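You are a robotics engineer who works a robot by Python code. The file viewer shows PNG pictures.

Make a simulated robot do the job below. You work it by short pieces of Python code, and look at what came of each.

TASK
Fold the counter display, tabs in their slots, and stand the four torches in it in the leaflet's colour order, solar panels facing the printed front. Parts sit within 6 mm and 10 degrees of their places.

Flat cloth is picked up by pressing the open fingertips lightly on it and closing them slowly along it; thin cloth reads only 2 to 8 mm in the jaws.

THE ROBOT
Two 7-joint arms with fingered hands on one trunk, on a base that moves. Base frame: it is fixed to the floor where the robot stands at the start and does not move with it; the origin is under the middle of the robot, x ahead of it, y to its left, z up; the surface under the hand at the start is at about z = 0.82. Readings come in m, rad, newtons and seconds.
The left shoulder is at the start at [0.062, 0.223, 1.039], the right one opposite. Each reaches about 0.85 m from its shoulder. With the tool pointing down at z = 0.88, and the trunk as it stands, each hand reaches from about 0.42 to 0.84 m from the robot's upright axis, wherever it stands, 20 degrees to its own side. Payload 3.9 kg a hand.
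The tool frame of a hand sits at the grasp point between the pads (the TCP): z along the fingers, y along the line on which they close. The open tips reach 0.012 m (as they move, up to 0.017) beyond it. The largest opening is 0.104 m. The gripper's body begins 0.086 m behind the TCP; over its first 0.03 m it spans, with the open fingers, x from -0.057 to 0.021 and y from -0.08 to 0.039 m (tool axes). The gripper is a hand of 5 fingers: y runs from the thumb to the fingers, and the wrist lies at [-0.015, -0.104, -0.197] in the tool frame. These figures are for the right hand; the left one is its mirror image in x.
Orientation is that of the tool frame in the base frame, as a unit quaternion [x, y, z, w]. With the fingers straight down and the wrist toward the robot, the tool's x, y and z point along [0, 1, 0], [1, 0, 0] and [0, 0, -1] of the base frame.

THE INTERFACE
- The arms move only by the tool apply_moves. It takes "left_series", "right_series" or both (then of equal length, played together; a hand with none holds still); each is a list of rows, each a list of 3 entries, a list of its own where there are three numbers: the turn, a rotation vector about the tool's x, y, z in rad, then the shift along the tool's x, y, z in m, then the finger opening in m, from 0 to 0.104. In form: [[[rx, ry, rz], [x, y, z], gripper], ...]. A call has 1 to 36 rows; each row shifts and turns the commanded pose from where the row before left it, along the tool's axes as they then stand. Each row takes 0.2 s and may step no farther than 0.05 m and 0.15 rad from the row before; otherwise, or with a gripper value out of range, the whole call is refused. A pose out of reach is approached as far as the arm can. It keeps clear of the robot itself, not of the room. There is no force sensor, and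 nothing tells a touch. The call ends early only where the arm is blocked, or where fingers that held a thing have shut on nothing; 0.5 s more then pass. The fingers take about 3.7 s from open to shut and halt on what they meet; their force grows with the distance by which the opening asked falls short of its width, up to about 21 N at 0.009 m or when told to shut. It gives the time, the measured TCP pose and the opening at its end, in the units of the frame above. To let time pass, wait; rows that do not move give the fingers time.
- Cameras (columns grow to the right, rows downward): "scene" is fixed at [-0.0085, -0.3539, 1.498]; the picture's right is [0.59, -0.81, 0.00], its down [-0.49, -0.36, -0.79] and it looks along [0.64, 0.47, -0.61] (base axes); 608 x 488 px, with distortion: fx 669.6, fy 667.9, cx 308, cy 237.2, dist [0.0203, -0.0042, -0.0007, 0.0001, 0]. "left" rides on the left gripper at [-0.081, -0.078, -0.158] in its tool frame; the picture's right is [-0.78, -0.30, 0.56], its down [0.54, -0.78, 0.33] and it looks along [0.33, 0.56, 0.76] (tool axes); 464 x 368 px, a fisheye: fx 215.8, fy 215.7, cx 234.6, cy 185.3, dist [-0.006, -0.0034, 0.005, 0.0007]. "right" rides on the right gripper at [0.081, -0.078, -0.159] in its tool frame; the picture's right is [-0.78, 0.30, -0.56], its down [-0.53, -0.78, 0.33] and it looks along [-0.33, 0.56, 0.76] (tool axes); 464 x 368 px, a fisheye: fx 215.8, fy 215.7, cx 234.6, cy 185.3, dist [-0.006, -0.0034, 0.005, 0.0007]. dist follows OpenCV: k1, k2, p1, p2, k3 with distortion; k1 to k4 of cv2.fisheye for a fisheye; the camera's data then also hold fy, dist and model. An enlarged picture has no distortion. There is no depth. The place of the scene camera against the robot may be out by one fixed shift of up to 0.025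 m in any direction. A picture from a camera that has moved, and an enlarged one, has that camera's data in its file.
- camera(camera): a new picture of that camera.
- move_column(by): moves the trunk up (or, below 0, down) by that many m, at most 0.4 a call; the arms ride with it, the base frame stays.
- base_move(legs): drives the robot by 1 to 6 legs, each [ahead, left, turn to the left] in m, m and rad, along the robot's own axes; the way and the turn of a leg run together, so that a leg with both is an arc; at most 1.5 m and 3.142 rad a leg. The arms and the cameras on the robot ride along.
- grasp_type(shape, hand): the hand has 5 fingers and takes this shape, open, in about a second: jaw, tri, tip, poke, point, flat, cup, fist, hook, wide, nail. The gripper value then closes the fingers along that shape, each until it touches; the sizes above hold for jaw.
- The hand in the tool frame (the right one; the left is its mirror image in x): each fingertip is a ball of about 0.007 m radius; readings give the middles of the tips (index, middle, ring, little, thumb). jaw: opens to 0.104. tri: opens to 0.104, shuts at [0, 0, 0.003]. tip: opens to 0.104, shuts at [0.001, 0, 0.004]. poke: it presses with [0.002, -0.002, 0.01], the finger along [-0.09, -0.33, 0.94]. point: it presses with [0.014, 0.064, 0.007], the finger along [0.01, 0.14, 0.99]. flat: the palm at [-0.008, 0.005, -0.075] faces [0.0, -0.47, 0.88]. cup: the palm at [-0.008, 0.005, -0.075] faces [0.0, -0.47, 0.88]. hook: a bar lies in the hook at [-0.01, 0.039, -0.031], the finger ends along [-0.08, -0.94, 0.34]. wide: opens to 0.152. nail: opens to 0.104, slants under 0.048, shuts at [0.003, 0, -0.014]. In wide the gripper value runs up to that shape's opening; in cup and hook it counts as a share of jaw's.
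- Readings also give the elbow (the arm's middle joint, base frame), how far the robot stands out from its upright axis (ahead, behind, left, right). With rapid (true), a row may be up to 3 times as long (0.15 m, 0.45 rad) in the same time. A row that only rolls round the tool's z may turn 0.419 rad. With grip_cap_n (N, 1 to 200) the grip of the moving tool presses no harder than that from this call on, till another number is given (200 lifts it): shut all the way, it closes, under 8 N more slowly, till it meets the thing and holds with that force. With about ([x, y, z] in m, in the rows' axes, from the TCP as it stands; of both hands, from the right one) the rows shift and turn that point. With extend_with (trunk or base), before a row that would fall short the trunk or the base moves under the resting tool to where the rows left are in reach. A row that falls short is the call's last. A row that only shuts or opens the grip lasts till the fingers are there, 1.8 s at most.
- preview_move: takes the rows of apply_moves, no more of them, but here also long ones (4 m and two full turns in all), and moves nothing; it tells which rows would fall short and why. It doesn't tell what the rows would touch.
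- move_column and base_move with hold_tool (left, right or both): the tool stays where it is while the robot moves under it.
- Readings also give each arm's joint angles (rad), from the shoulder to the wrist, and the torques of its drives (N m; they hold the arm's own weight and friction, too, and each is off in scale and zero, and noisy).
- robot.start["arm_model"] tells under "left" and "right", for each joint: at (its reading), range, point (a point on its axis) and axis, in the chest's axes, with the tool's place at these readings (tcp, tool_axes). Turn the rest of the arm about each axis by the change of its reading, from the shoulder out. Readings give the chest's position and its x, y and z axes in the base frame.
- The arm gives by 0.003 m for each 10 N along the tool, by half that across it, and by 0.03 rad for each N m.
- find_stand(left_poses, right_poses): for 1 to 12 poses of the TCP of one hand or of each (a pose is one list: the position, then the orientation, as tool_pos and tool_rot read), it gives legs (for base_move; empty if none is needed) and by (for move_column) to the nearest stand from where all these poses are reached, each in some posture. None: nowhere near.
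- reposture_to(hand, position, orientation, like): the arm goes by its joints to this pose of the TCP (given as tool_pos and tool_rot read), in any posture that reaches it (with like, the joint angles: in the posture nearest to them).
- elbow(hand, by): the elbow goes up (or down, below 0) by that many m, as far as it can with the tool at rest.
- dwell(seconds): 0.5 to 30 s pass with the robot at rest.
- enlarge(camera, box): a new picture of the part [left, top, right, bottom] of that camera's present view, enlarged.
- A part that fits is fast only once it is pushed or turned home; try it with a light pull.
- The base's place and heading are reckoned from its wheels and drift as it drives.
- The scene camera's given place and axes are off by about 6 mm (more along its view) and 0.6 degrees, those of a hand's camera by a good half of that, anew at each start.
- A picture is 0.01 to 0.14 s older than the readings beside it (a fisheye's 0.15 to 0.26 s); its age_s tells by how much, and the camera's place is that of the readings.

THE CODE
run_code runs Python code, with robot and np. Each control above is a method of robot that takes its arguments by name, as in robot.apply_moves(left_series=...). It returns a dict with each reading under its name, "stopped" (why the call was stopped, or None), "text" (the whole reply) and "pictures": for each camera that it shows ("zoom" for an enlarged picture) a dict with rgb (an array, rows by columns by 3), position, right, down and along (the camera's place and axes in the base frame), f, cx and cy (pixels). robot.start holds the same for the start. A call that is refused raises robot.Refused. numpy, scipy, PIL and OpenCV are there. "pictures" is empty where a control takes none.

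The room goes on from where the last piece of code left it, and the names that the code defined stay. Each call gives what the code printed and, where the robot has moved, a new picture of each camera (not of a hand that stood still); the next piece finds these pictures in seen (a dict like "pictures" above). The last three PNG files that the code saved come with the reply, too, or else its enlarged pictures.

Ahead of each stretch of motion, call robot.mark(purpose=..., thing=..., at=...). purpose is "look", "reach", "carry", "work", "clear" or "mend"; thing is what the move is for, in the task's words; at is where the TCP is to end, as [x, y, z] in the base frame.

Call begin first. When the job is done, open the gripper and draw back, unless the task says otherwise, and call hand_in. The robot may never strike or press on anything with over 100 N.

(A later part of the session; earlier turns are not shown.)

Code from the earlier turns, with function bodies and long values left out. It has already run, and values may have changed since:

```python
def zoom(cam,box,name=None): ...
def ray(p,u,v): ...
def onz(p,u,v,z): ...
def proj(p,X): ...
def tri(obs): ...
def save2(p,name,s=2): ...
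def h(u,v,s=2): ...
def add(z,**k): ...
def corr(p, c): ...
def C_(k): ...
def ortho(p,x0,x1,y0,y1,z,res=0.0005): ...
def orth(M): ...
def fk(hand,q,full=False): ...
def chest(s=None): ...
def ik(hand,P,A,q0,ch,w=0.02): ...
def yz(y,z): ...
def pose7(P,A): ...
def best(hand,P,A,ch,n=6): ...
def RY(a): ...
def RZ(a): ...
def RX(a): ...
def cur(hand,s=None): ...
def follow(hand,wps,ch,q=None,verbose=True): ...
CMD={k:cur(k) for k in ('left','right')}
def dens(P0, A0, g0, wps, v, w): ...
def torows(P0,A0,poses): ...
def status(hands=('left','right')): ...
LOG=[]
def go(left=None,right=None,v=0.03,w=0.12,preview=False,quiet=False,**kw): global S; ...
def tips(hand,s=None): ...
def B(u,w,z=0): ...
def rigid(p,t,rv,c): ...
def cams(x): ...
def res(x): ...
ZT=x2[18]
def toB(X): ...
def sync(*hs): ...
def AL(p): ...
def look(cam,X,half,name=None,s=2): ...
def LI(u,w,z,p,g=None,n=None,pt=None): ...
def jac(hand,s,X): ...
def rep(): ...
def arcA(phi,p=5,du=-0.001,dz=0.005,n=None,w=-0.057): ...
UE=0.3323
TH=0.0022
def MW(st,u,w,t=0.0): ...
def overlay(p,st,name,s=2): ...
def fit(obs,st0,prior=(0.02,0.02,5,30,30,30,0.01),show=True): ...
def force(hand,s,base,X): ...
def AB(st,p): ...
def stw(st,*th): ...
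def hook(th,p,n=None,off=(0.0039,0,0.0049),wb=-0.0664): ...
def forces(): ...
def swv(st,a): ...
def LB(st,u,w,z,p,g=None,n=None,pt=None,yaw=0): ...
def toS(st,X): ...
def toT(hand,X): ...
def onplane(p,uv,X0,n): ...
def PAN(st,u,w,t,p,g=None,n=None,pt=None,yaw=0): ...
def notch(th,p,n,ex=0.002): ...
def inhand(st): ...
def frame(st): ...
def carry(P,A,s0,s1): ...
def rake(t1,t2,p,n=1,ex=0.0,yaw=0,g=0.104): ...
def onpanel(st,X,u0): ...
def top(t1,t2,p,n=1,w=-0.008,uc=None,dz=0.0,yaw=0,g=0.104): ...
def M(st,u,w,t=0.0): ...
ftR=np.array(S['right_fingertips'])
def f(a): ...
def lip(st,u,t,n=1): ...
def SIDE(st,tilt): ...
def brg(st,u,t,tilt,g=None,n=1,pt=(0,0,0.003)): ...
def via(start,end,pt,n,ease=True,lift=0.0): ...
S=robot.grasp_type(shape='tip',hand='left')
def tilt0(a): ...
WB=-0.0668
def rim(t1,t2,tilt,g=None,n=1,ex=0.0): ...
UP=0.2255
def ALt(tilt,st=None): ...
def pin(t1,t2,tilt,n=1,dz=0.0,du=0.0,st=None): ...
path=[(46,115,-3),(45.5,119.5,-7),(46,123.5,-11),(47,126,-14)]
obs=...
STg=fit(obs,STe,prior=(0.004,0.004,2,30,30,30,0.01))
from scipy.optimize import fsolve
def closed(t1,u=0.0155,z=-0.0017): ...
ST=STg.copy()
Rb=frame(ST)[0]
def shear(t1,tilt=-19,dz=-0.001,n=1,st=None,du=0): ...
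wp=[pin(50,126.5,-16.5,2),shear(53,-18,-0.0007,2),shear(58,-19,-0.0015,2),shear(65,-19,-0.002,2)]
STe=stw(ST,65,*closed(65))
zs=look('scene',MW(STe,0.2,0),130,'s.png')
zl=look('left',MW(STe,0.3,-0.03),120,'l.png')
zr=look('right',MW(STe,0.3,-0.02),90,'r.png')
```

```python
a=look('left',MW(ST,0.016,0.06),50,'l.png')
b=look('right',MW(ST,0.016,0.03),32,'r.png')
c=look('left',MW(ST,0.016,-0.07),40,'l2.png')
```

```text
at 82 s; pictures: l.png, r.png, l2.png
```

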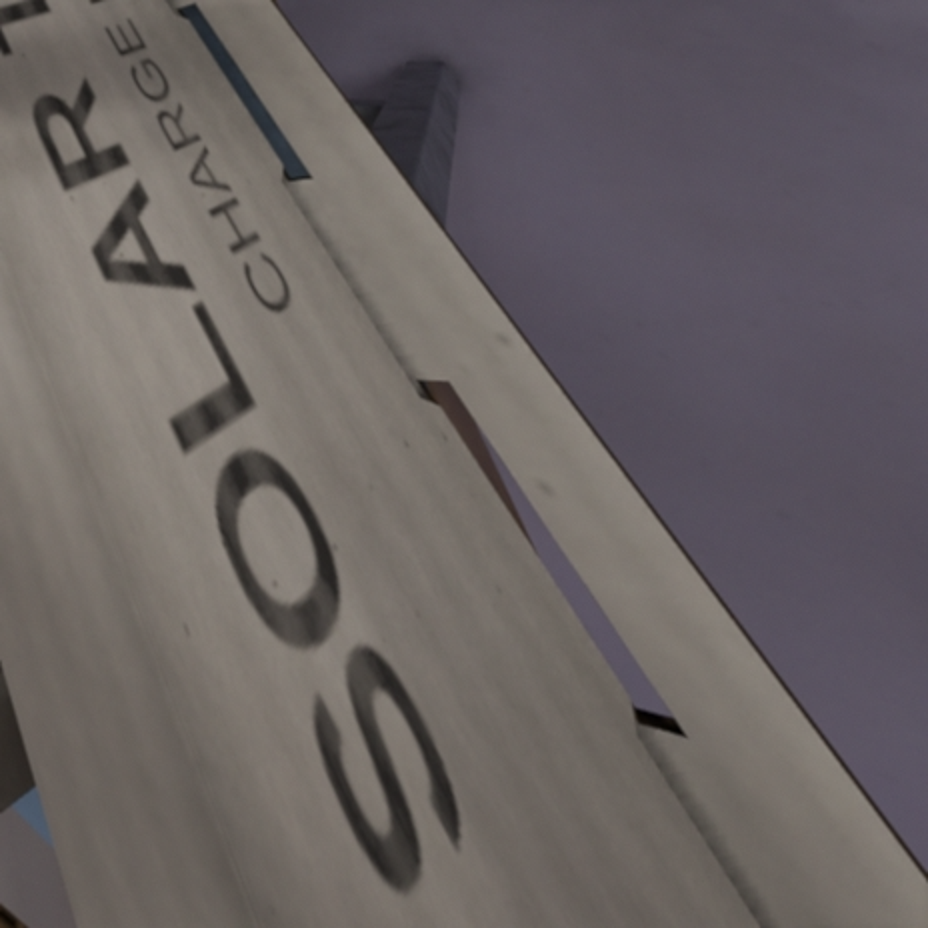

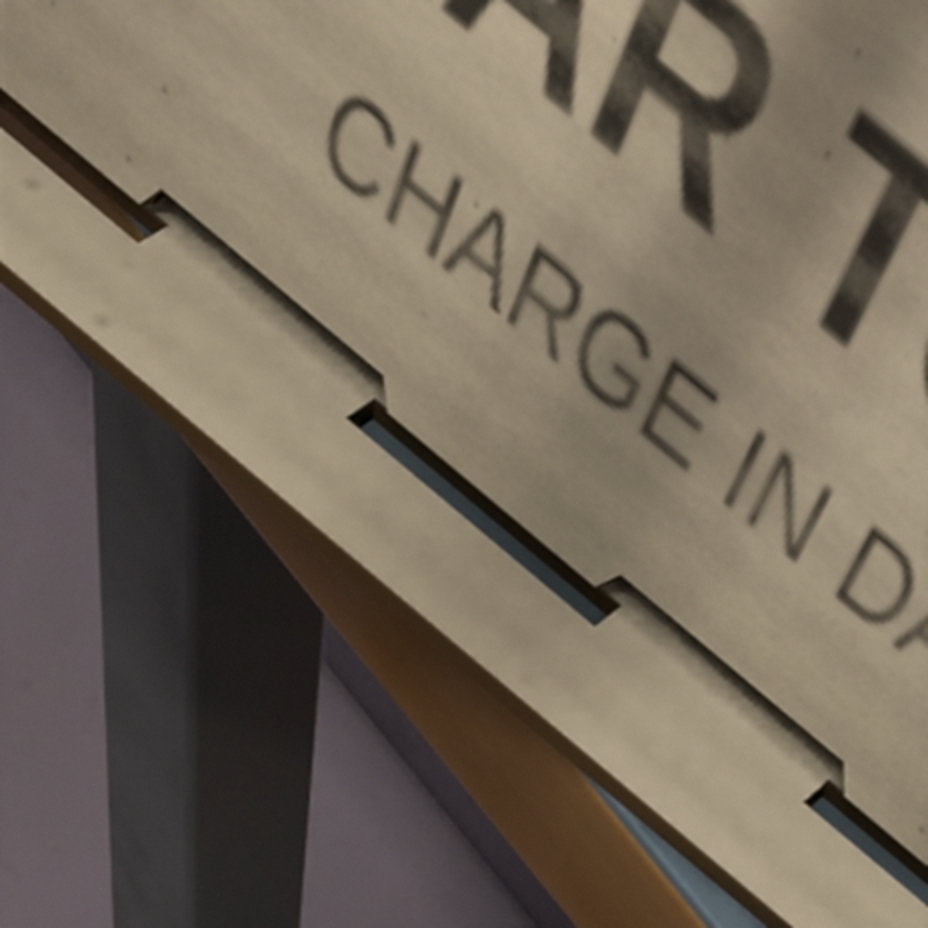

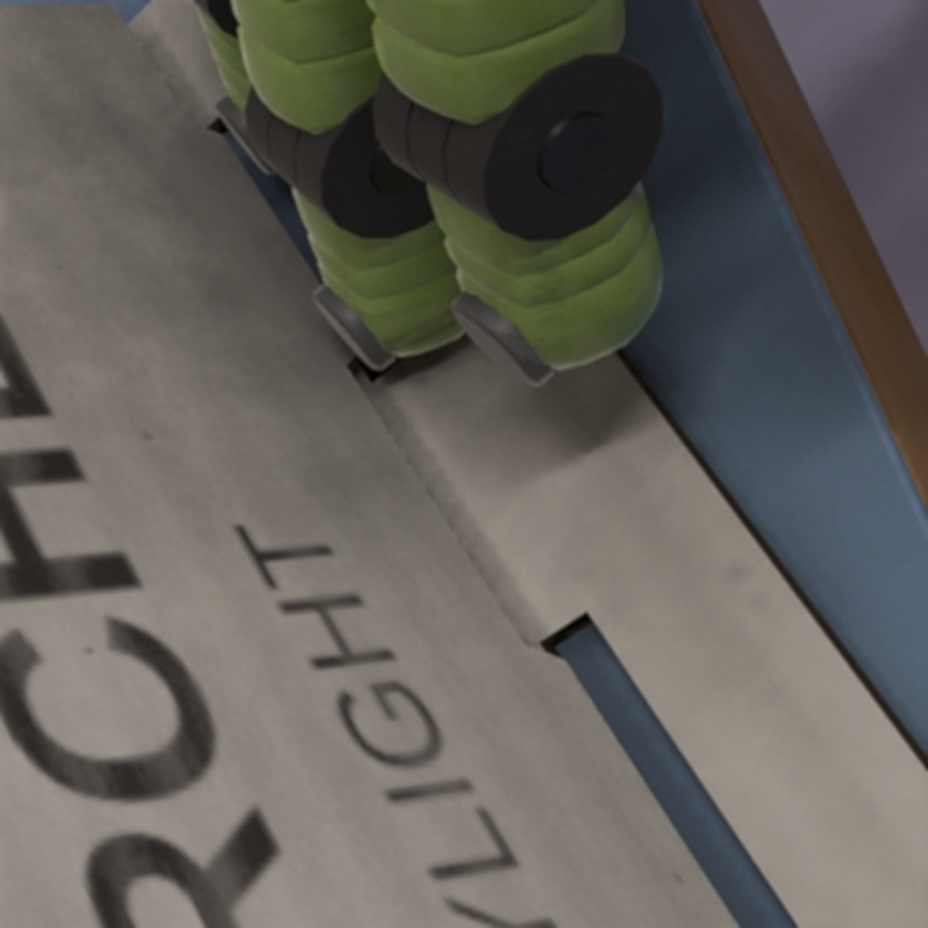

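```python
obs=[(zs,{'k2Lo':(390,370),'k2Ro':(924,546),'h1FLo':(319,441),'h1NLo':(367,409),'h1NRo':(449,437),'h1FRo':(404,470),'h2FLo':(448,485),'h2NLo':(492,451),'h2FRo':(534,515),'h4NRo':(852,572),'h4FRo':(813,610)}),
(zr,{'cFLo':(47,396),'cNL':(6,427),'k3Lo':(91,136),'k2Lo':(290,99),'k2Ro':(889,599),'s1NL':(78,445),'s1NR':(156,510),'s2NL':(221,565),'s2NR':(299,629),'s3NL':(365,685),'s3NR':(443,749),'h1FLo':(201,147),'h1NLo':(263,134),'h1NRo':(367,223),'h1FRo':(313,240),'h2FLo':(366,285),'h2NLo':(417,263),'h2NRo':(523,352),'h2FRo':(477,378),'h4NRo':(835,613),'h4FRo':(810,654)}),
(zl,{'h2NRo':(201,417),'h2FRo':(241,403),'h2FLo':(284,559),'h2NLo':(231,555),'h1NRo':(252,643),'h1FRo':(315,663),'s1NR':(626,583),'s1NL':(776,808),'s2NR':(467,345),'s2NL':(538,455),'s3NR':(375,209),'s3NL':(418,273)})]
STg=fit(obs,STe,prior=(0.004,0.004,2,30,30,30,0.01))
print('tab',M(np.r_[0,0,0,STg[3:]],UE+0.0032,0,TH/2))
print('pinch pt in cmd tool',CMD['left'][1].T@(MW(STg,UP,WB,TH/2)-CMD['left'][0]))
print('cam L',toS(STg,c['position']),'cam R',toS(STg,b['position']))
for nm,uv,zz in [('s3NR',(588,614),0),('s3FR',(540,644),0),('s4FL',(371,384),0),('s4FR',(205,127),0),('nail top',(314,293),0.006),('nail low',(368,368),0.004),('nail low',(368,368),0.006),('tab3 edge',(650,785),0.0008),('slot3 near',(690,765),0)]:
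    print(nm,toS(STg,onz(c,*h(*uv),ZT+zz)))
for nm,uv,zz in [('s2NL',(346,418),0),('s2FL',(374,400),0),('s2FR',(620,606),0),('s2NR',(597,626),0),('tab2 L',(385,408),0.0008),('tab2 R',(598,588),0.0008)]:
    print(nm,toS(STg,onz(b,*h(*uv),ZT+zz)))
print(np.round([toS(STg,x) for x in tips('right')],4))
```

```text
state [ -0.0354  -0.0117  11.9583  63.144  114.5935  68.1178   0.0002] +- [0.0007 0.0007 0.0959 0.3607 0.4303 0.6865 0.01  ] res mm [0.6 0.5 0.6 0.3 0.3 0.3 0.8 0.6 0.1 0.3 0.3 0.2 0.2 0.9 0.6 0.1 0.3 0.2 0.2 0.3 0.1 0.8 0.2 0.4 0.4 0.2 0.1 0.  0.4 0.1 0.4 0.2 0.2 0.4 0.4 0.5 0.1
 0.1 0.3 0.2 0.5 0.4 0.7 0.4]
tab [ 0.0182  0.     -0.    ]
pinch pt in cmd tool [ 0.0014  0.0043 -0.018 ]
cam L [-0.04    0.0155  0.1704] cam R [-0.1549 -0.0833  0.1975]
s3NR [ 0.0115 -0.0508  0.    ]
s3FR [ 0.0161 -0.0509  0.    ]
s4FL [ 0.0161 -0.0807  0.    ]
s4FR [ 0.0161 -0.1163  0.    ]
nail top [ 0.014  -0.0886  0.006 ]
nail low [ 0.0143 -0.0799  0.004 ]
nail low [ 0.0136 -0.0788  0.006 ]
tab3 edge [ 0.0147 -0.0358  0.0008]
slot3 near [ 0.0115 -0.0359  0.    ]
s2NL [0.0141 0.0501 0.    ]
s2FL [0.0185 0.05   0.    ]
s2FR [0.0186 0.0146 0.    ]
s2NR [0.0144 0.0144 0.    ]
tab2 L [0.018  0.048  0.0008]
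tab2 R [0.0178 0.0173 0.0008]
[[-0.0048 -0.0668  0.0194]
 [ 0.009  -0.0844  0.0058]
 [ 0.0063 -0.1087  0.0062]
 [-0.0055 -0.1377  0.0161]
 [-0.0437 -0.0565  0.0547]]
at 82 s; pictures: none, as the robot has not moved
```

```python
wp=[shear(72,-19,-0.002,2),shear(80,-19,-0.0015,2)]
robot.mark(purpose='work',thing='tabs into their slots',at=[float(v) for v in wp[-1][0]])
r=go(wp)
STe=stw(ST,78,*closed(78))
zr=look('right',MW(STe,0.3,-0.02),90,'r.png')
b=look('right',MW(ST,0.016,0.03),32,'r2.png')
zl=look('left',MW(STe,0.3,-0.03),120,'l.png')
```

```text
t 83.6
left pos [0.5236 0.2399 0.8755] err mm [ 1.  -0.1  1.8] rot err [-0.05  0.05  0.23] grip 0.0074 
  q [1.066, 1.22, -0.66, 2.164, 1.625, -1.171, -0.66] tau [6.26, 5.32, 5.02, 1.8, 0.72, 0.05, 0.15]
at 84 s; pictures: scene, left, r.png, r2.png, l.png
```

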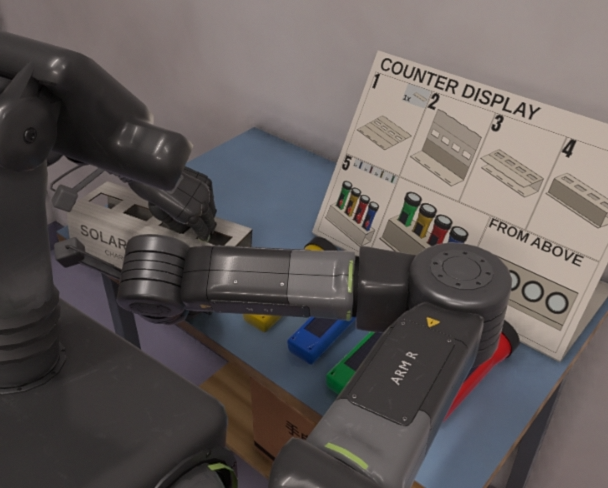

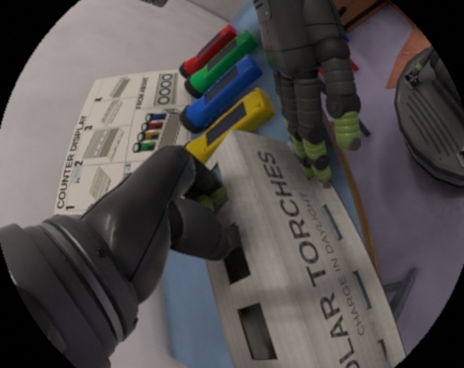

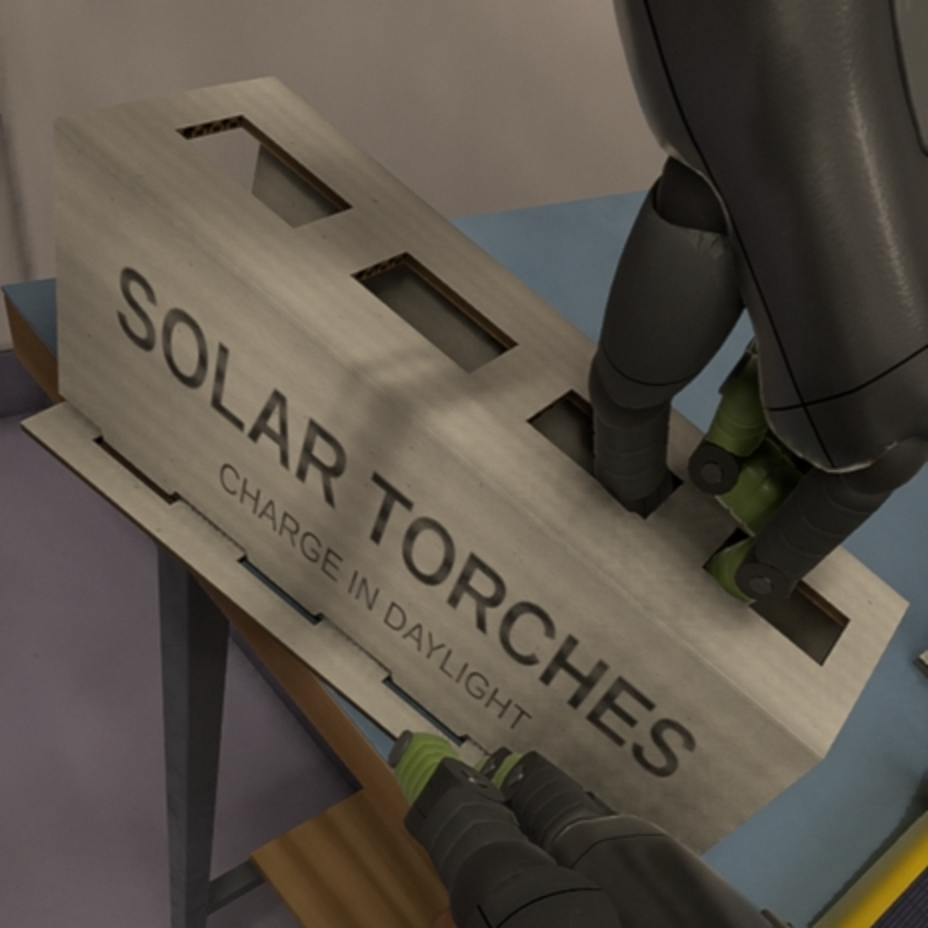

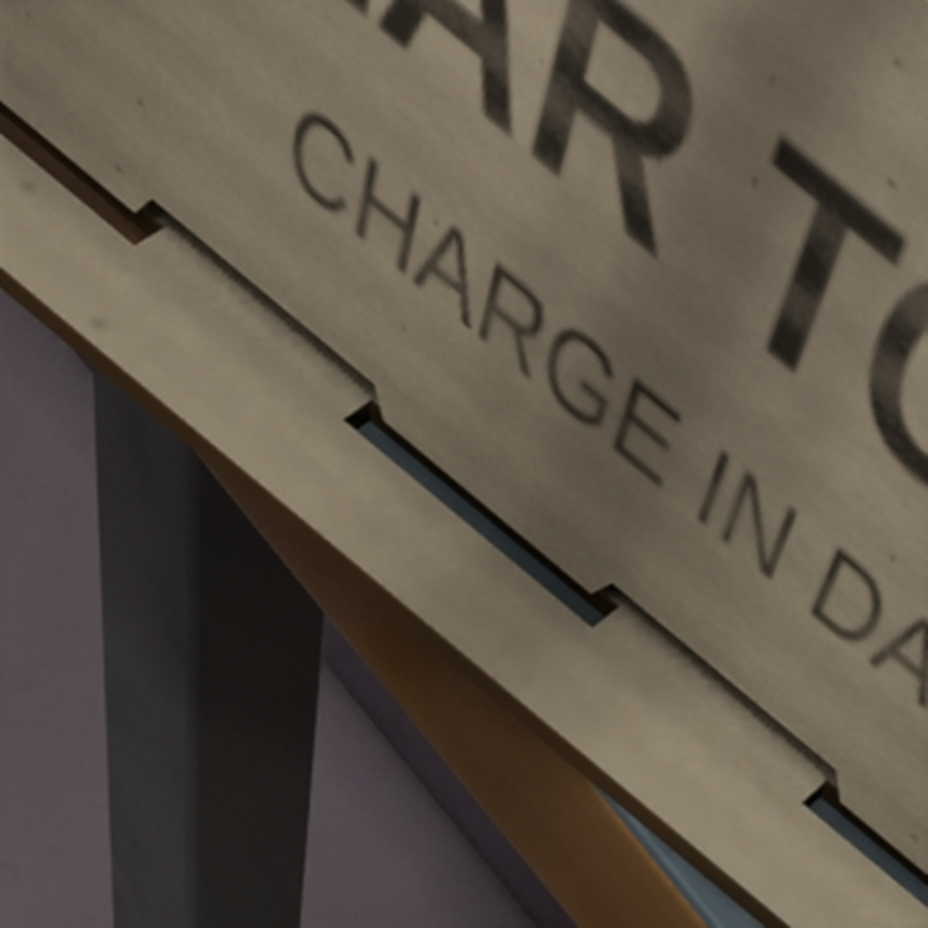

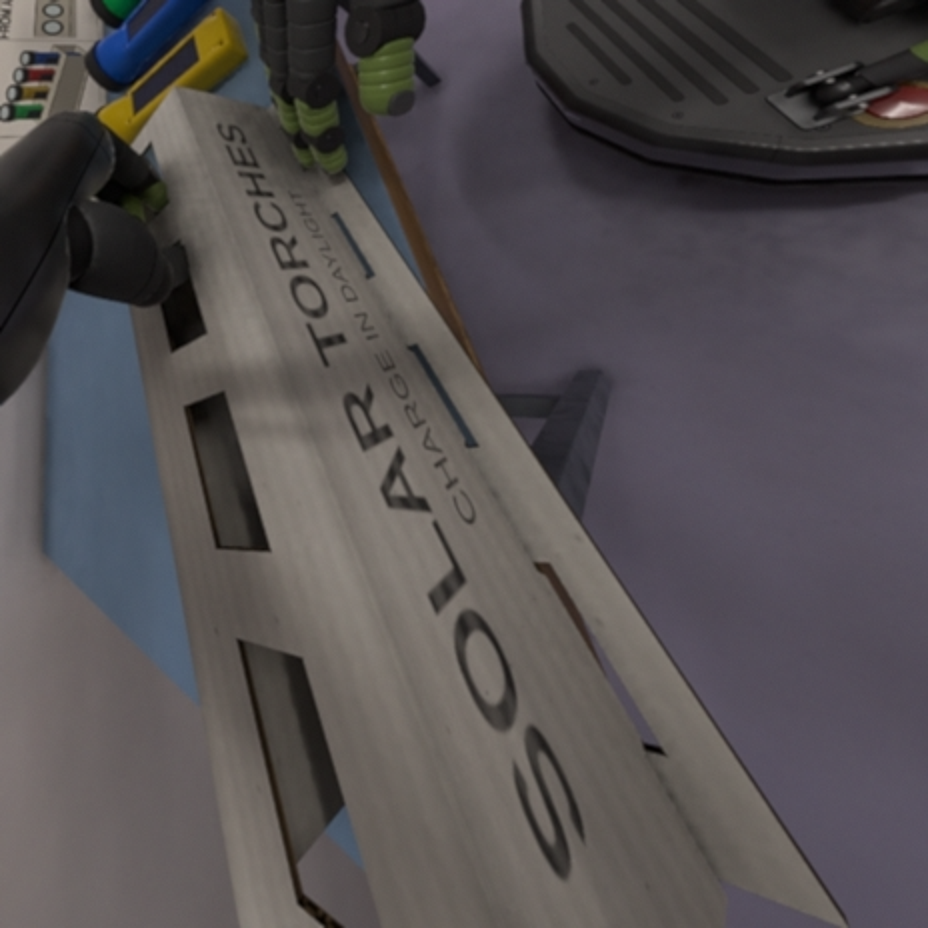

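```python
def tabmeas(p,st,slot,pairs):
    c=toS(st,p['position']);q=[toS(st,onz(p,*h(*uv),ZT)) for uv in slot]
    un=(q[0][0]+q[1][0])/2;wc=(q[0][1]+q[1][1])/2
    for nm,(a,b_) in pairs.items():
        m=(toS(st,onz(p,*h(*a),ZT))+toS(st,onz(p,*h(*b_),ZT)))/2
        t=(wc-m[1])/(c[1]-m[1]);X=m+(c-m)*t
        print(nm,'u',round(X[0]-un+0.014,4),'z',round(X[2],4),'apparent u',round(m[0]-un+0.014,4))
tabmeas(b,STg,[(343,420),(594,628)],{'tab':((382,421),(590,596)),'shoulder':((374,388),(610,584)),'far':((372,402),(617,608))})
b1=look('right',MW(STg,0.016,0.098),14,'r.png')
c1=look('left',MW(STg,0.016,-0.06),24,'l.png')
c2=look('left',MW(STg,0.016,0.115),30,'l2.png')
```

```text
tab u 0.0168 z 0.0004 apparent u 0.0172
shoulder u 0.0173 z 0.0033 apparent u 0.0202
far u 0.0183 z 0.0 apparent u 0.0184
at 84 s; pictures: r.png, l.png, l2.png
```

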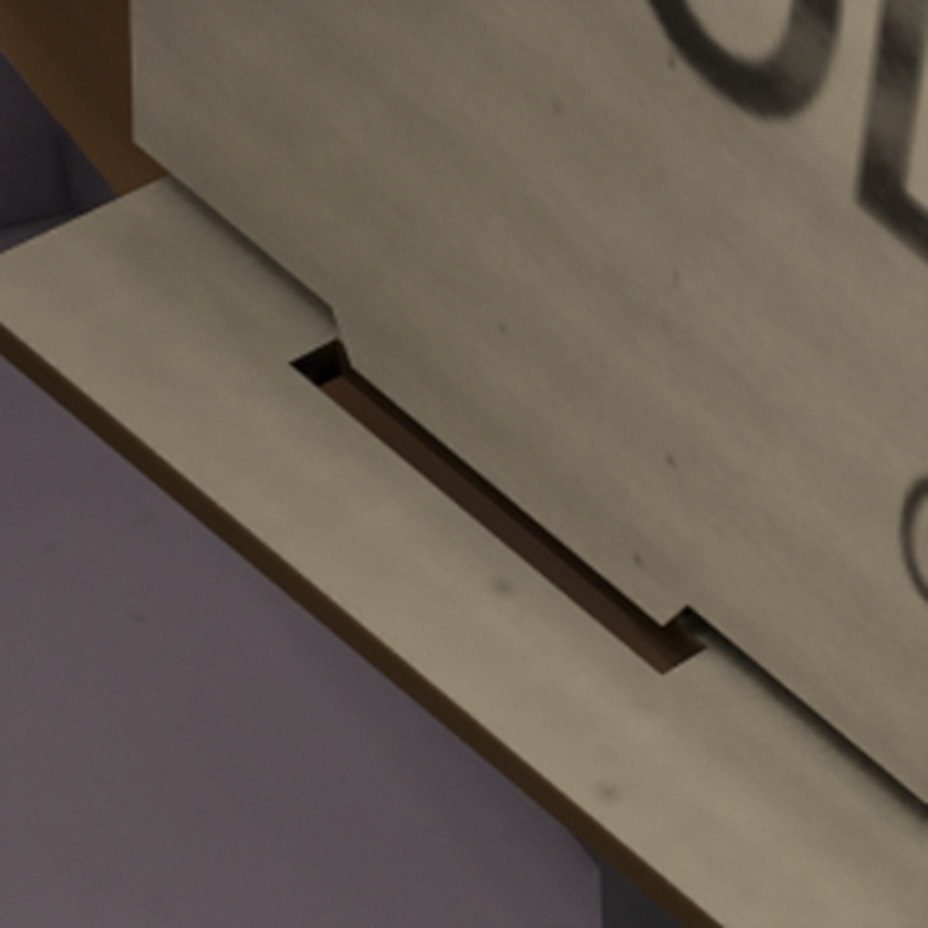

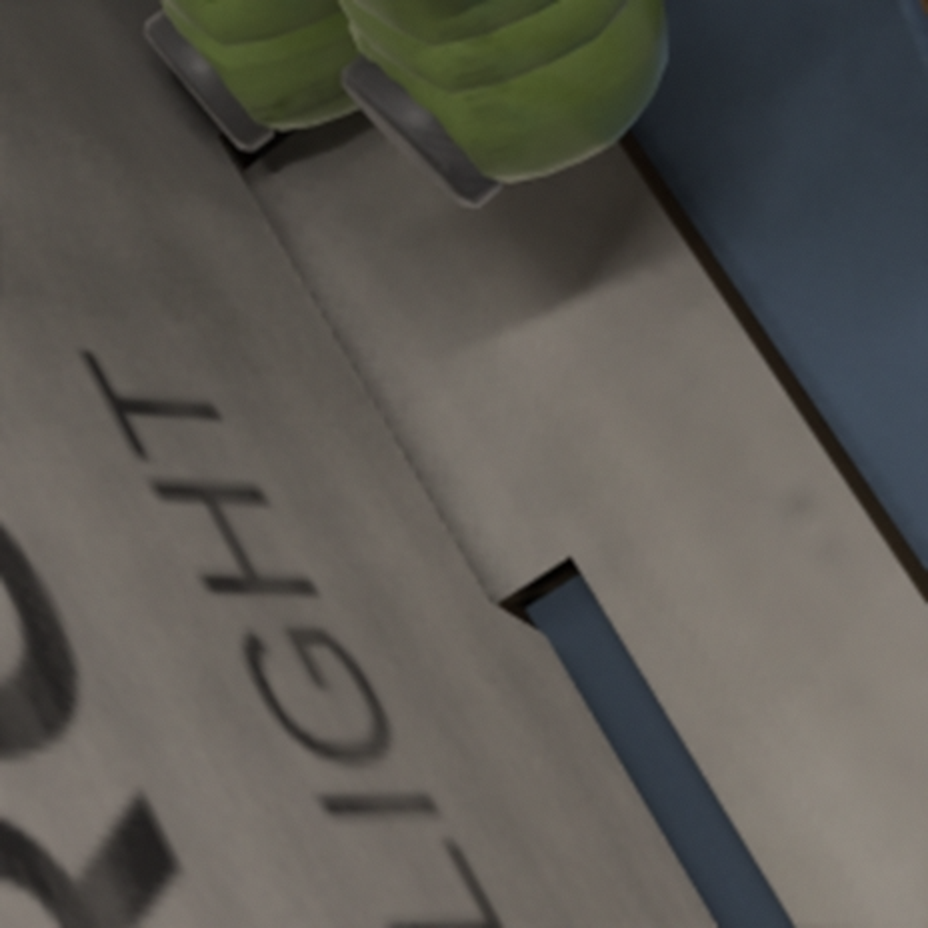

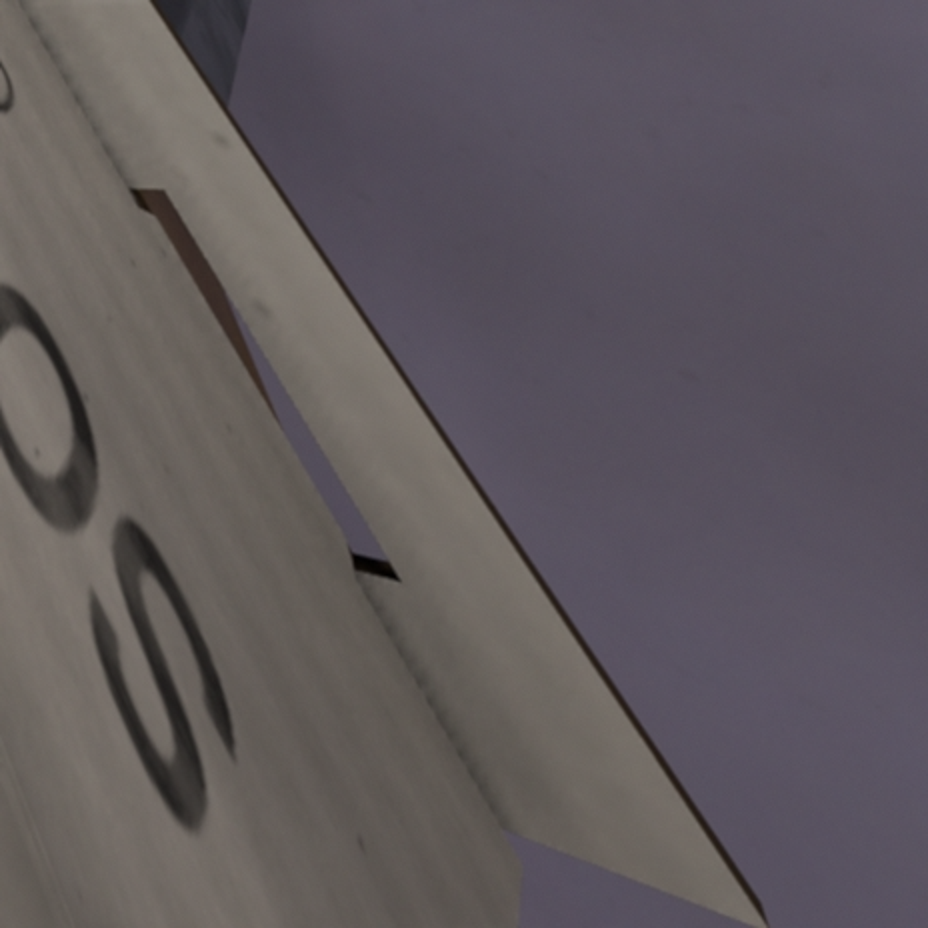

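```python
wp=[shear(80,-19,0.0008,3)]
robot.mark(purpose='work',thing='tabs into their slots',at=[float(v) for v in wp[-1][0]])
r=go(wp)
b1=look('right',MW(STg,0.016,0.098),14,'r.png')
c1=look('left',MW(STg,0.016,-0.06),24,'l.png')
```

```text
t 84.7
left pos [0.5219 0.2387 0.878 ] err mm [-0.7 -1.3  2. ] rot err [-0.05  0.05  0.23] grip 0.0087 
  q [1.066, 1.223, -0.658, 2.168, 1.628, -1.171, -0.656] tau [7.4, 6.26, 6.17, 1.66, 0.39, 0.37, 0.1]
at 85 s; pictures: scene, r.png, l.png
```

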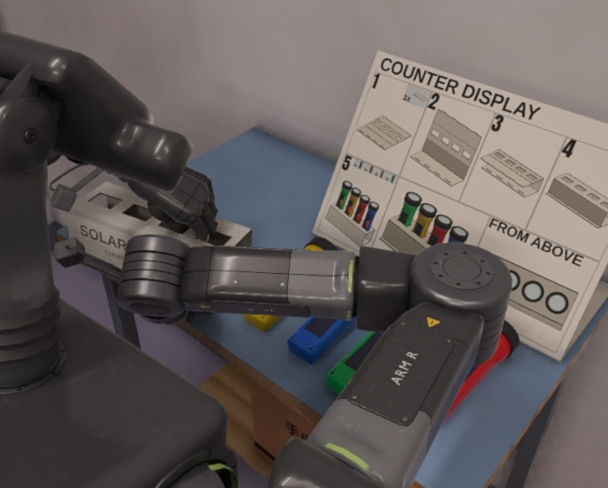

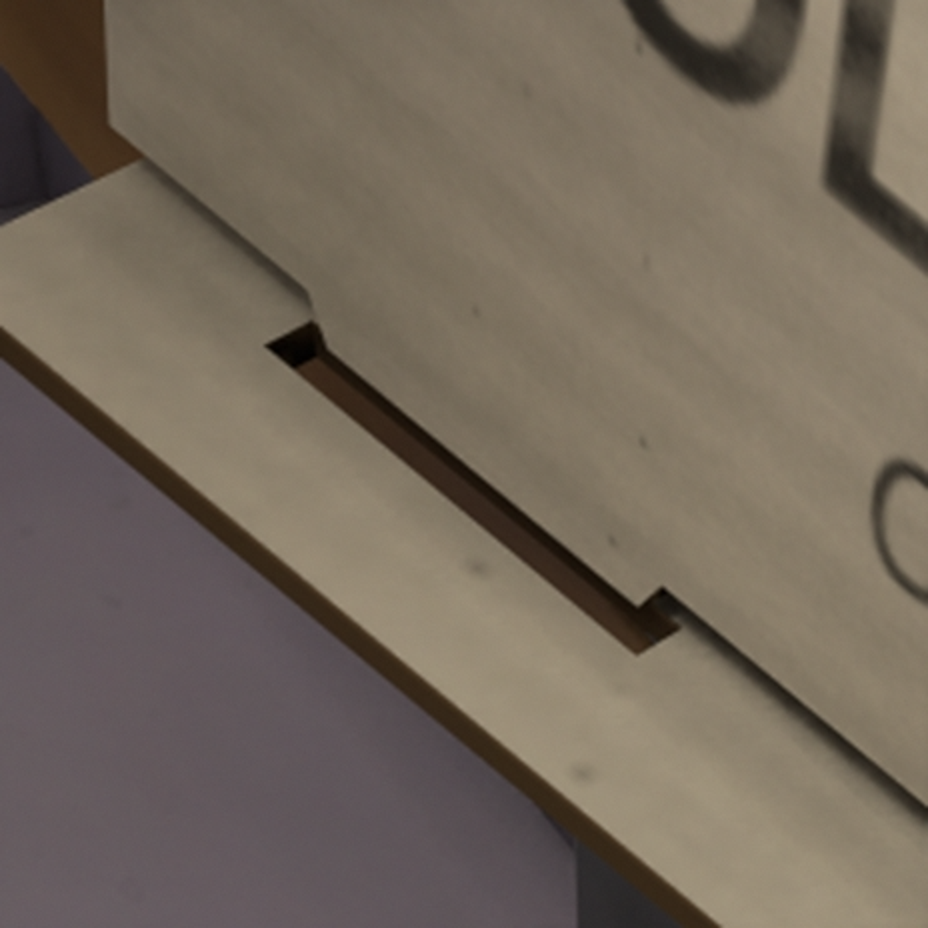

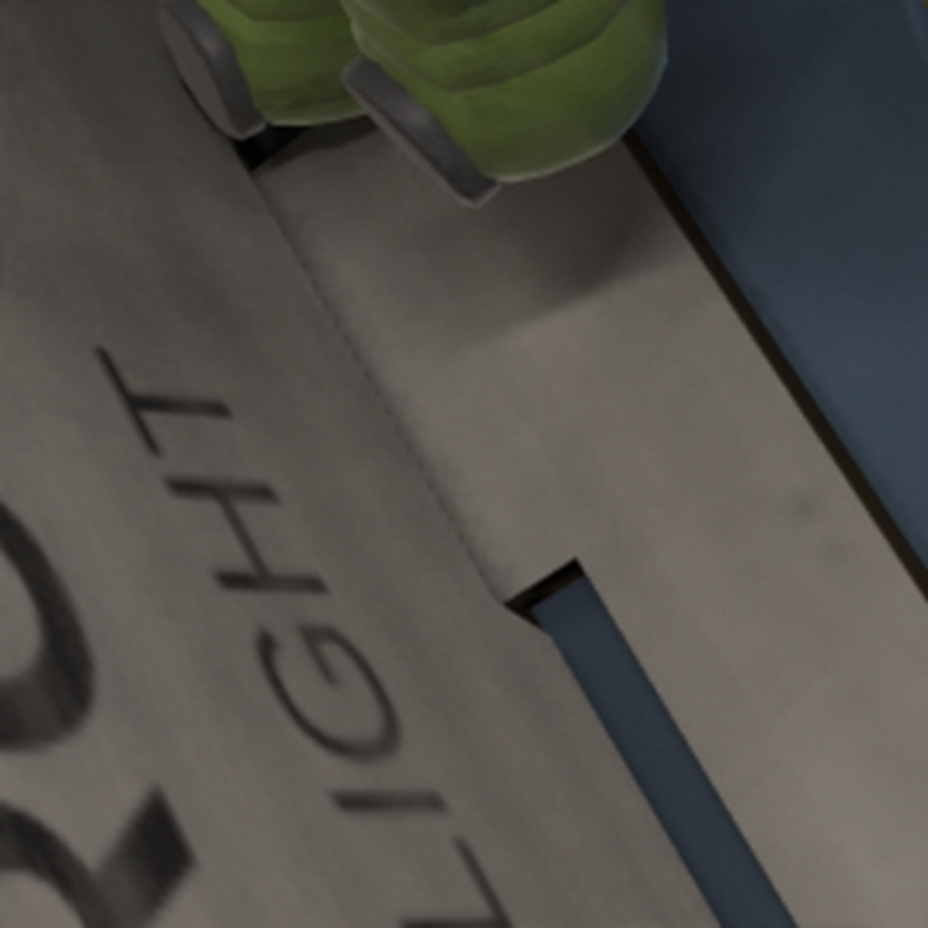

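```python
c1=look('left',MW(STg,0.012,-0.09,-0.005),16,'l.png')
b1=look('right',MW(STg,0.016,-0.08),22,'r.png')
print(np.round([toS(STg,x) for x in tips('right')],4))
for L in LOG[-5:]:
    print(L['t'],np.round(L['right_fingertips'][1],4),np.round(L['right_fingertips'][2],4),np.round(L['left_fingertips'][0],4),np.round(L['left_fingertips'][4],4))
print([k for k in S.keys()])
for L in LOG[-5:]:
    print([ (k,L[k]) for k in L if 'torq' in k])
```

```text
[[-0.005  -0.0666  0.0203]
 [ 0.0071 -0.084   0.0058]
 [ 0.0054 -0.1077  0.0055]
 [-0.0055 -0.1375  0.0169]
 [-0.0441 -0.0564  0.0555]]
78.9 [-0.0101  0.1062 -0.02  ] [-0.0329  0.0979 -0.0238] [-0.002   0.0064  0.0022] [ 0.     -0.006   0.0012]
80.2 [-0.0103  0.1061 -0.019 ] [-0.0329  0.0979 -0.0238] [-0.002   0.0064  0.0022] [-0.0003 -0.0052  0.0017]
82.3 [-0.0111  0.1063 -0.0193] [-0.033   0.0969 -0.0244] [-0.0011  0.0085  0.0021] [ 0.0003 -0.0055  0.0011]
83.6 [-0.0111  0.1063 -0.0193] [-0.0331  0.0989 -0.0243] [-0.001   0.0088  0.0021] [-0.0005 -0.0078  0.0023]
84.7 [-0.0108  0.1048 -0.018 ] [-0.0326  0.0966 -0.0225] [-0.0006  0.0109  0.0037] [ 0.0012 -0.0087  0.0025]
['stopped', 'text', 't', 'left_tool_pos', 'left_tool_rot', 'left_grip_width', 'left_shape', 'left_fingertips', 'left_joint angles', 'left_joint torques', 'left_elbow', 'right_tool_pos', 'right_tool_rot', 'right_grip_width', 'right_shape', 'right_fingertips', 'right_joint angles', 'right_joint torques', 'right_elbow', "left joints allow a turn about the tool's z of", 'trunk travel left (down, up)', 'robot x, y, heading', 'stands out', 'chest position', 'chest axes', 'pictures']
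[('left_joint torques', [10.43, 3.92, 6.6, 2.12, 0.86, 0.15, 0.07]), ('right_joint torques', [12.52, 0.19, 2.16, 0.03, 0.59, 0.23, 0.16])]
[('left_joint torques', [8.88, 5.53, 6.8, 2.49, 0.52, 0.37, 0.07]), ('right_joint torques', [12.21, 0.52, 2.34, 0.8, 0.73, 0.08, 0.06])]
[('left_joint torques', [6.75, 4.86, 4.78, 2.36, 0.91, -0.24, 0.14]), ('right_joint torques', [11.89, 0.69, 2.62, 0.38, 0.7, 0.06, 0.1])]
[('left_joint torques', [6.26, 5.32, 5.02, 1.8, 0.72, 0.05, 0.15]), ('right_joint torques', [12.04, 0.32, 2.3, -0.02, 0.48, 0.1, 0.1])]
[('left_joint torques', [7.4, 6.26, 6.17, 1.66, 0.39, 0.37, 0.1]), ('right_joint torques', [12.08, 0.85, 1.78, -0.17, 0.59, 0.1, 0.11])]
at 85 s; pictures: l.png, r.png
```

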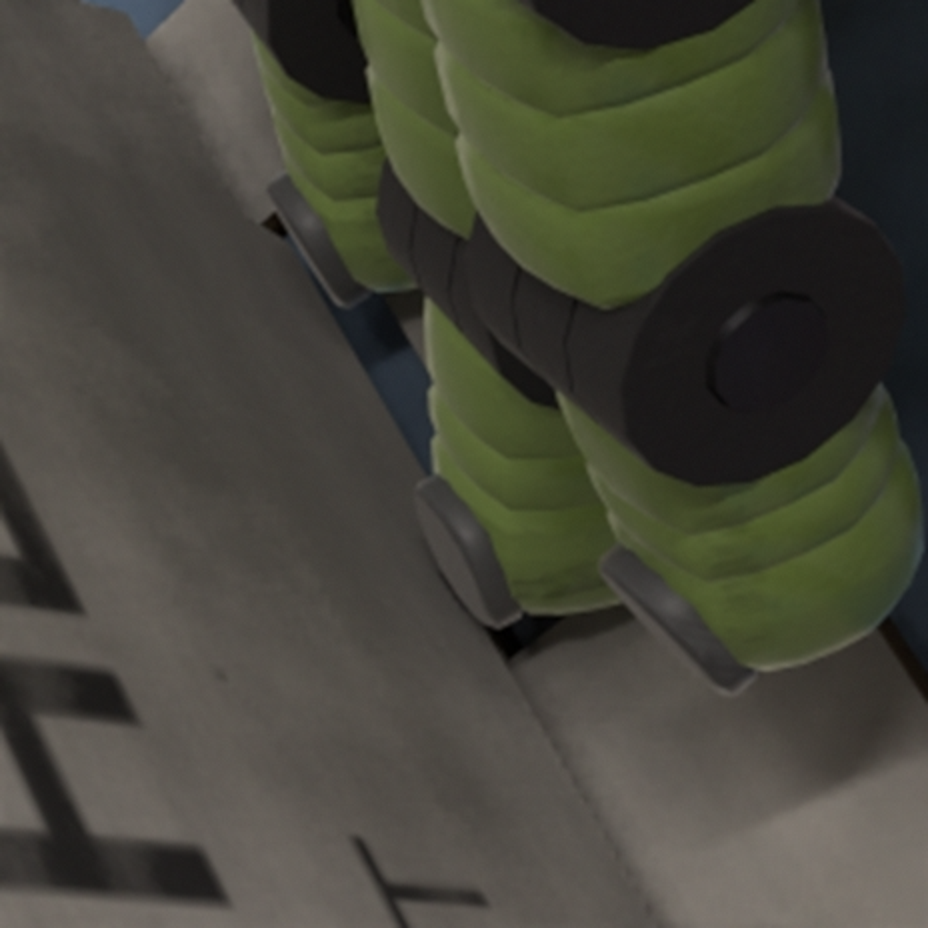

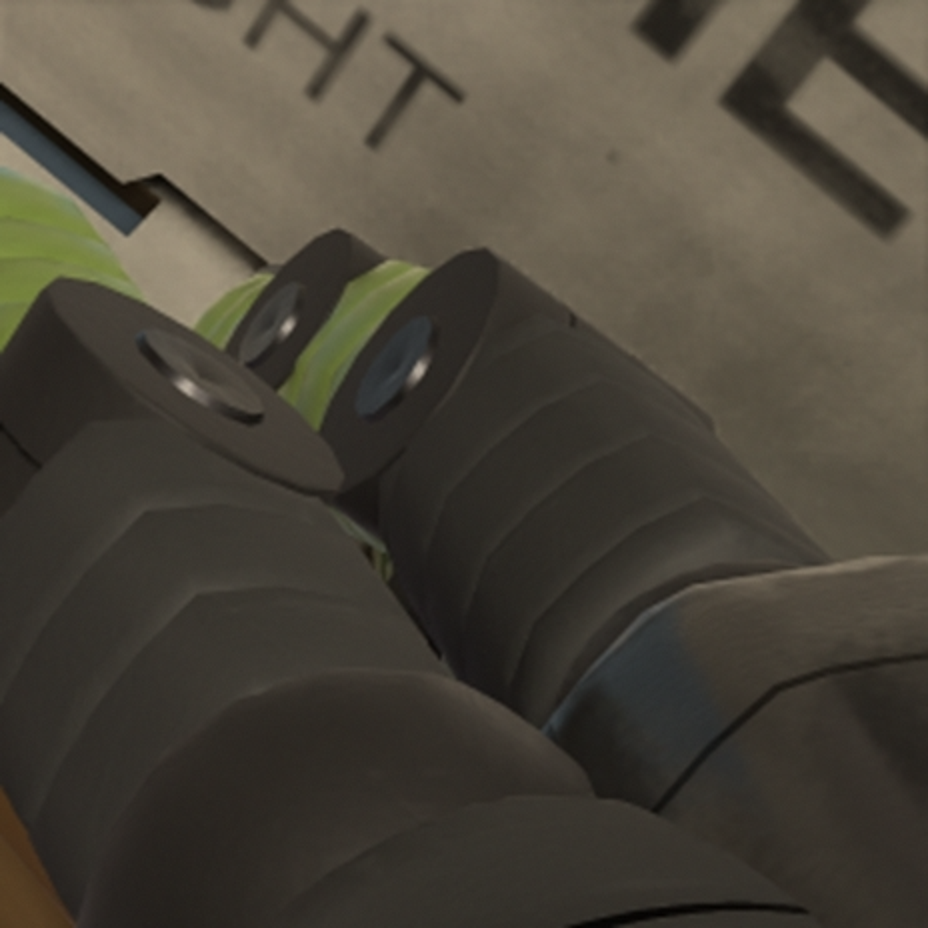

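```python
wp=[shear(80,-18,0.0028,3)]
robot.mark(purpose='work',thing='tabs into their slots',at=[float(v) for v in wp[-1][0]])
r=go(wp)
b1=look('right',MW(STg,0.016,0.098),14,'r.png')
c1=look('left',MW(STg,0.016,-0.075),28,'l.png')
```

```text
t 85.8
left pos [0.5227 0.2385 0.8772] err mm [ 0.4 -1.5 -0.7] rot err [0.1  0.1  0.35] grip 0.0084 
  q [1.079, 1.213, -0.66, 2.157, 1.637, -1.192, -0.651] tau [7.73, 6.02, 6.62, 1.35, 0.37, 0.59, 0.11]
at 86 s; pictures: scene, r.png, l.png
```

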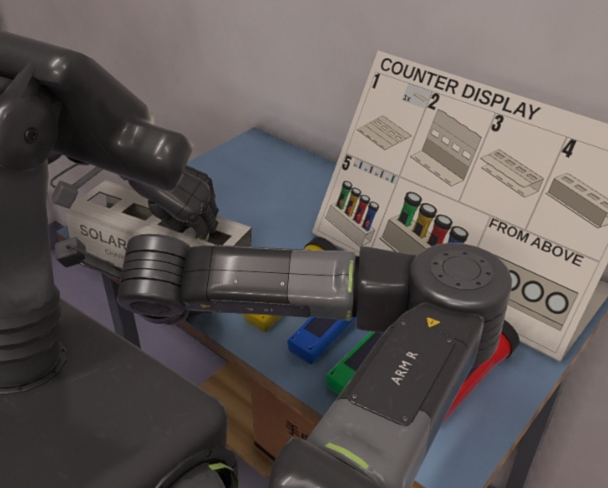

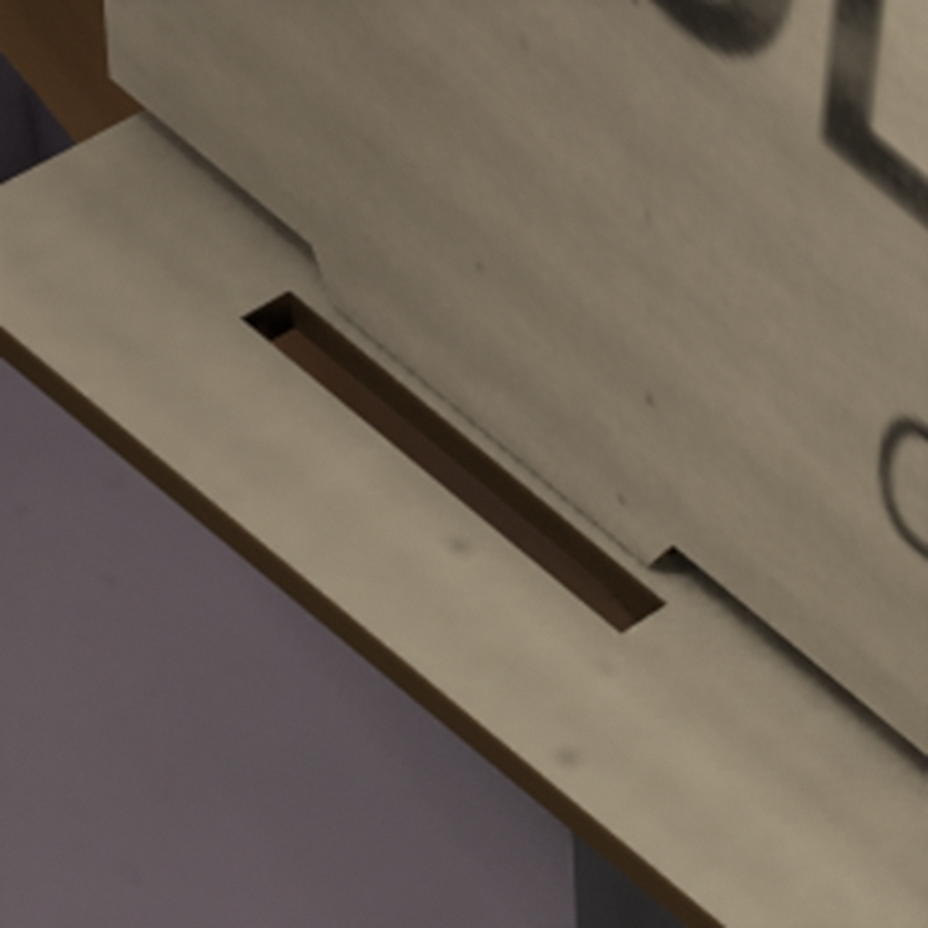

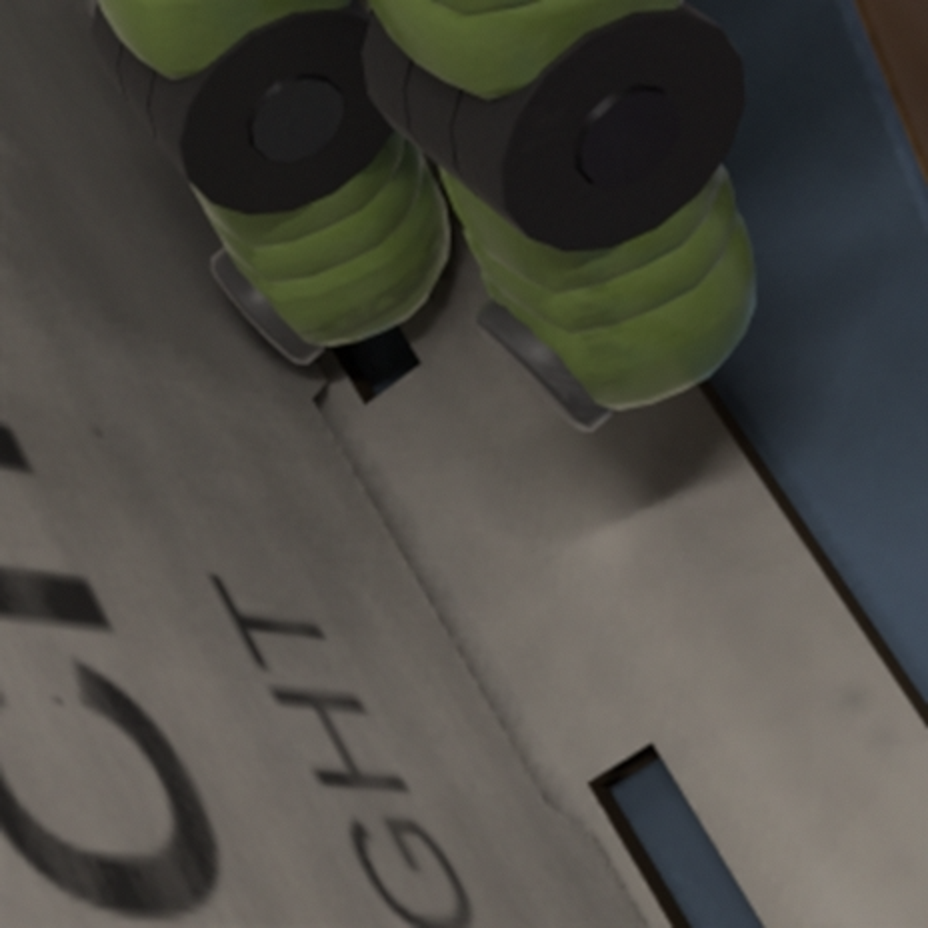

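```python
print(np.round([toS(STg,x) for x in tips('right')],4))
print('cmd mid tip',toS(STg,CMD['right'][0]+CMD['right'][1]@ftR[1]),'ring',toS(STg,CMD['right'][0]+CMD['right'][1]@ftR[2]))
Rg=frame(STg)[0]
def rt(u,z,n=1,w=None):
    c=toS(STg,CMD['right'][0]+CMD['right'][1]@ftR[1])
    return (CMD['right'][0]+Rg@np.array([u-c[0],0 if w is None else w-c[1],z-c[2]]),CMD['right'][1],None,n)
wl=[shear(78,-19,-0.0055,2)]
wr=[(None,None,None,2),rt(0.003,0.0075,2),rt(-0.0065,0.008,2),rt(-0.0075,-0.0005,2)]
robot.mark(purpose='mend',thing='tabs into their slots',at=[float(v) for v in wr[-1][0]])
r=go(wl,wr)
zr=look('right',MW(STe,0.3,-0.02),90,'r2.png')
b1=look('right',MW(STg,0.016,0.098),14,'r.png')
c1=look('left',MW(STg,0.010,-0.075),34,'l.png')
print(np.round([toS(STg,x) for x in tips('right')],4))
```

```text
[[-0.0063 -0.0694  0.0202]
 [ 0.0097 -0.0898  0.0088]
 [ 0.0056 -0.1097  0.0078]
 [-0.0069 -0.1403  0.0171]
 [-0.0451 -0.0589  0.0556]]
cmd mid tip [ 0.0073 -0.0857 -0.003 ] ring [ 0.0061 -0.1078 -0.002 ]
STOPPED stopped in row 7 (left hand): the held thing left the tool; the commanded pose is now the measured one t: 87.5
left_tool_pos: [0.5246, 0.24, 0.8696]
left_tool_rot: [0.982, 0.096, 0.166, -0.001]
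left_grip_width: 0.0081
left_shape: tip
left_fingertips: [[-0.0014, 0.0122, 0.0042], [0.0082, -0.0023, -0.0475], [0.0251, -0.0063, -0.0549], [0.036, -0.0088, -0.063], [0.0006, -0.0116, 0.0028]]
left_joint angles: [1.051, 1.222, -0.663, 2.161, 1.62, -1.157, -0.675]
left_joint torques: [7.56, 6.27, 6.82, 1.25, 0.31, 0.72, 0.02]
left_elbow: [0.2357, 0.5235, 0.9695]
right_tool_pos: [0.3434, 0.1717, 0.8357]
right_tool_rot: [0.537, 0.827, -0.008, -0.17]
right_grip_width: 0.0959
right_shape: flat
right_fingertips: [[0.0122, 0.0959, -0.0251], [-0.0098, 0.1055, -0.019], [-0.0341, 0.0962, -0.0216], [-0.0548, 0.0761, -0.0375], [0.0404, 0.0561, -0.0473]]
right_joint angles: [1.749, -0.038, -1.566, 2.129, -2.08, 1.421, -1.265]
right_joint torques: [13.21, -0.27, 3.81, 0.99, -0.9, -0.13, -0.03]
right_elbow: [0.4596, -0.1889, 1.037]
left joints allow a turn about the tool's z of: [2.967, -1.222]
right joints allow a turn about the tool's z of: [1.396, -1.222]
trunk travel left (down, up): [-0.164, 0.227]
robot x, y, heading: [0.0683, 0.0007, 0.001]
stands out: [0.498, 0.424, 0.612, 0.271]
chest position: [0.1017, 0.0108, 1.0461]
chest axes: [[0.9817, -0.0015, -0.1906], [-0.0002, 1.0, -0.0089], [0.1906, 0.0088, 0.9816]]
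stopped in row 7 (left hand): the held thing left the tool; the commanded pose is now the measured one
left pos [0.5246 0.24   0.8696] err mm [-0.4 -0.4  0.4] rot err [-0.12 -0.07 -0.02] grip 0.0081 
  q [1.051, 1.222, -0.663, 2.161, 1.62, -1.157, -0.675] tau [7.56, 6.27, 6.82, 1.25, 0.31, 0.72, 0.02]
right pos [0.3434 0.1717 0.8357] err mm [-0.2 -1.   7.5] rot err [-0.11 -0.33 -0.2 ] grip 0.0959 
  q [1.749, -0.038, -1.566, 2.129, -2.08, 1.421, -1.265] tau [13.21, -0.27, 3.81, 0.99, -0.9, -0.13, -0.03]
[[-0.0209 -0.0687  0.0223]
 [-0.0086 -0.0854  0.0087]
 [-0.0114 -0.1113  0.0064]
 [-0.0217 -0.1396  0.0196]
 [-0.0587 -0.058   0.0587]]
at 87 s; pictures: scene, right, left, r2.png, r.png, l.png
```

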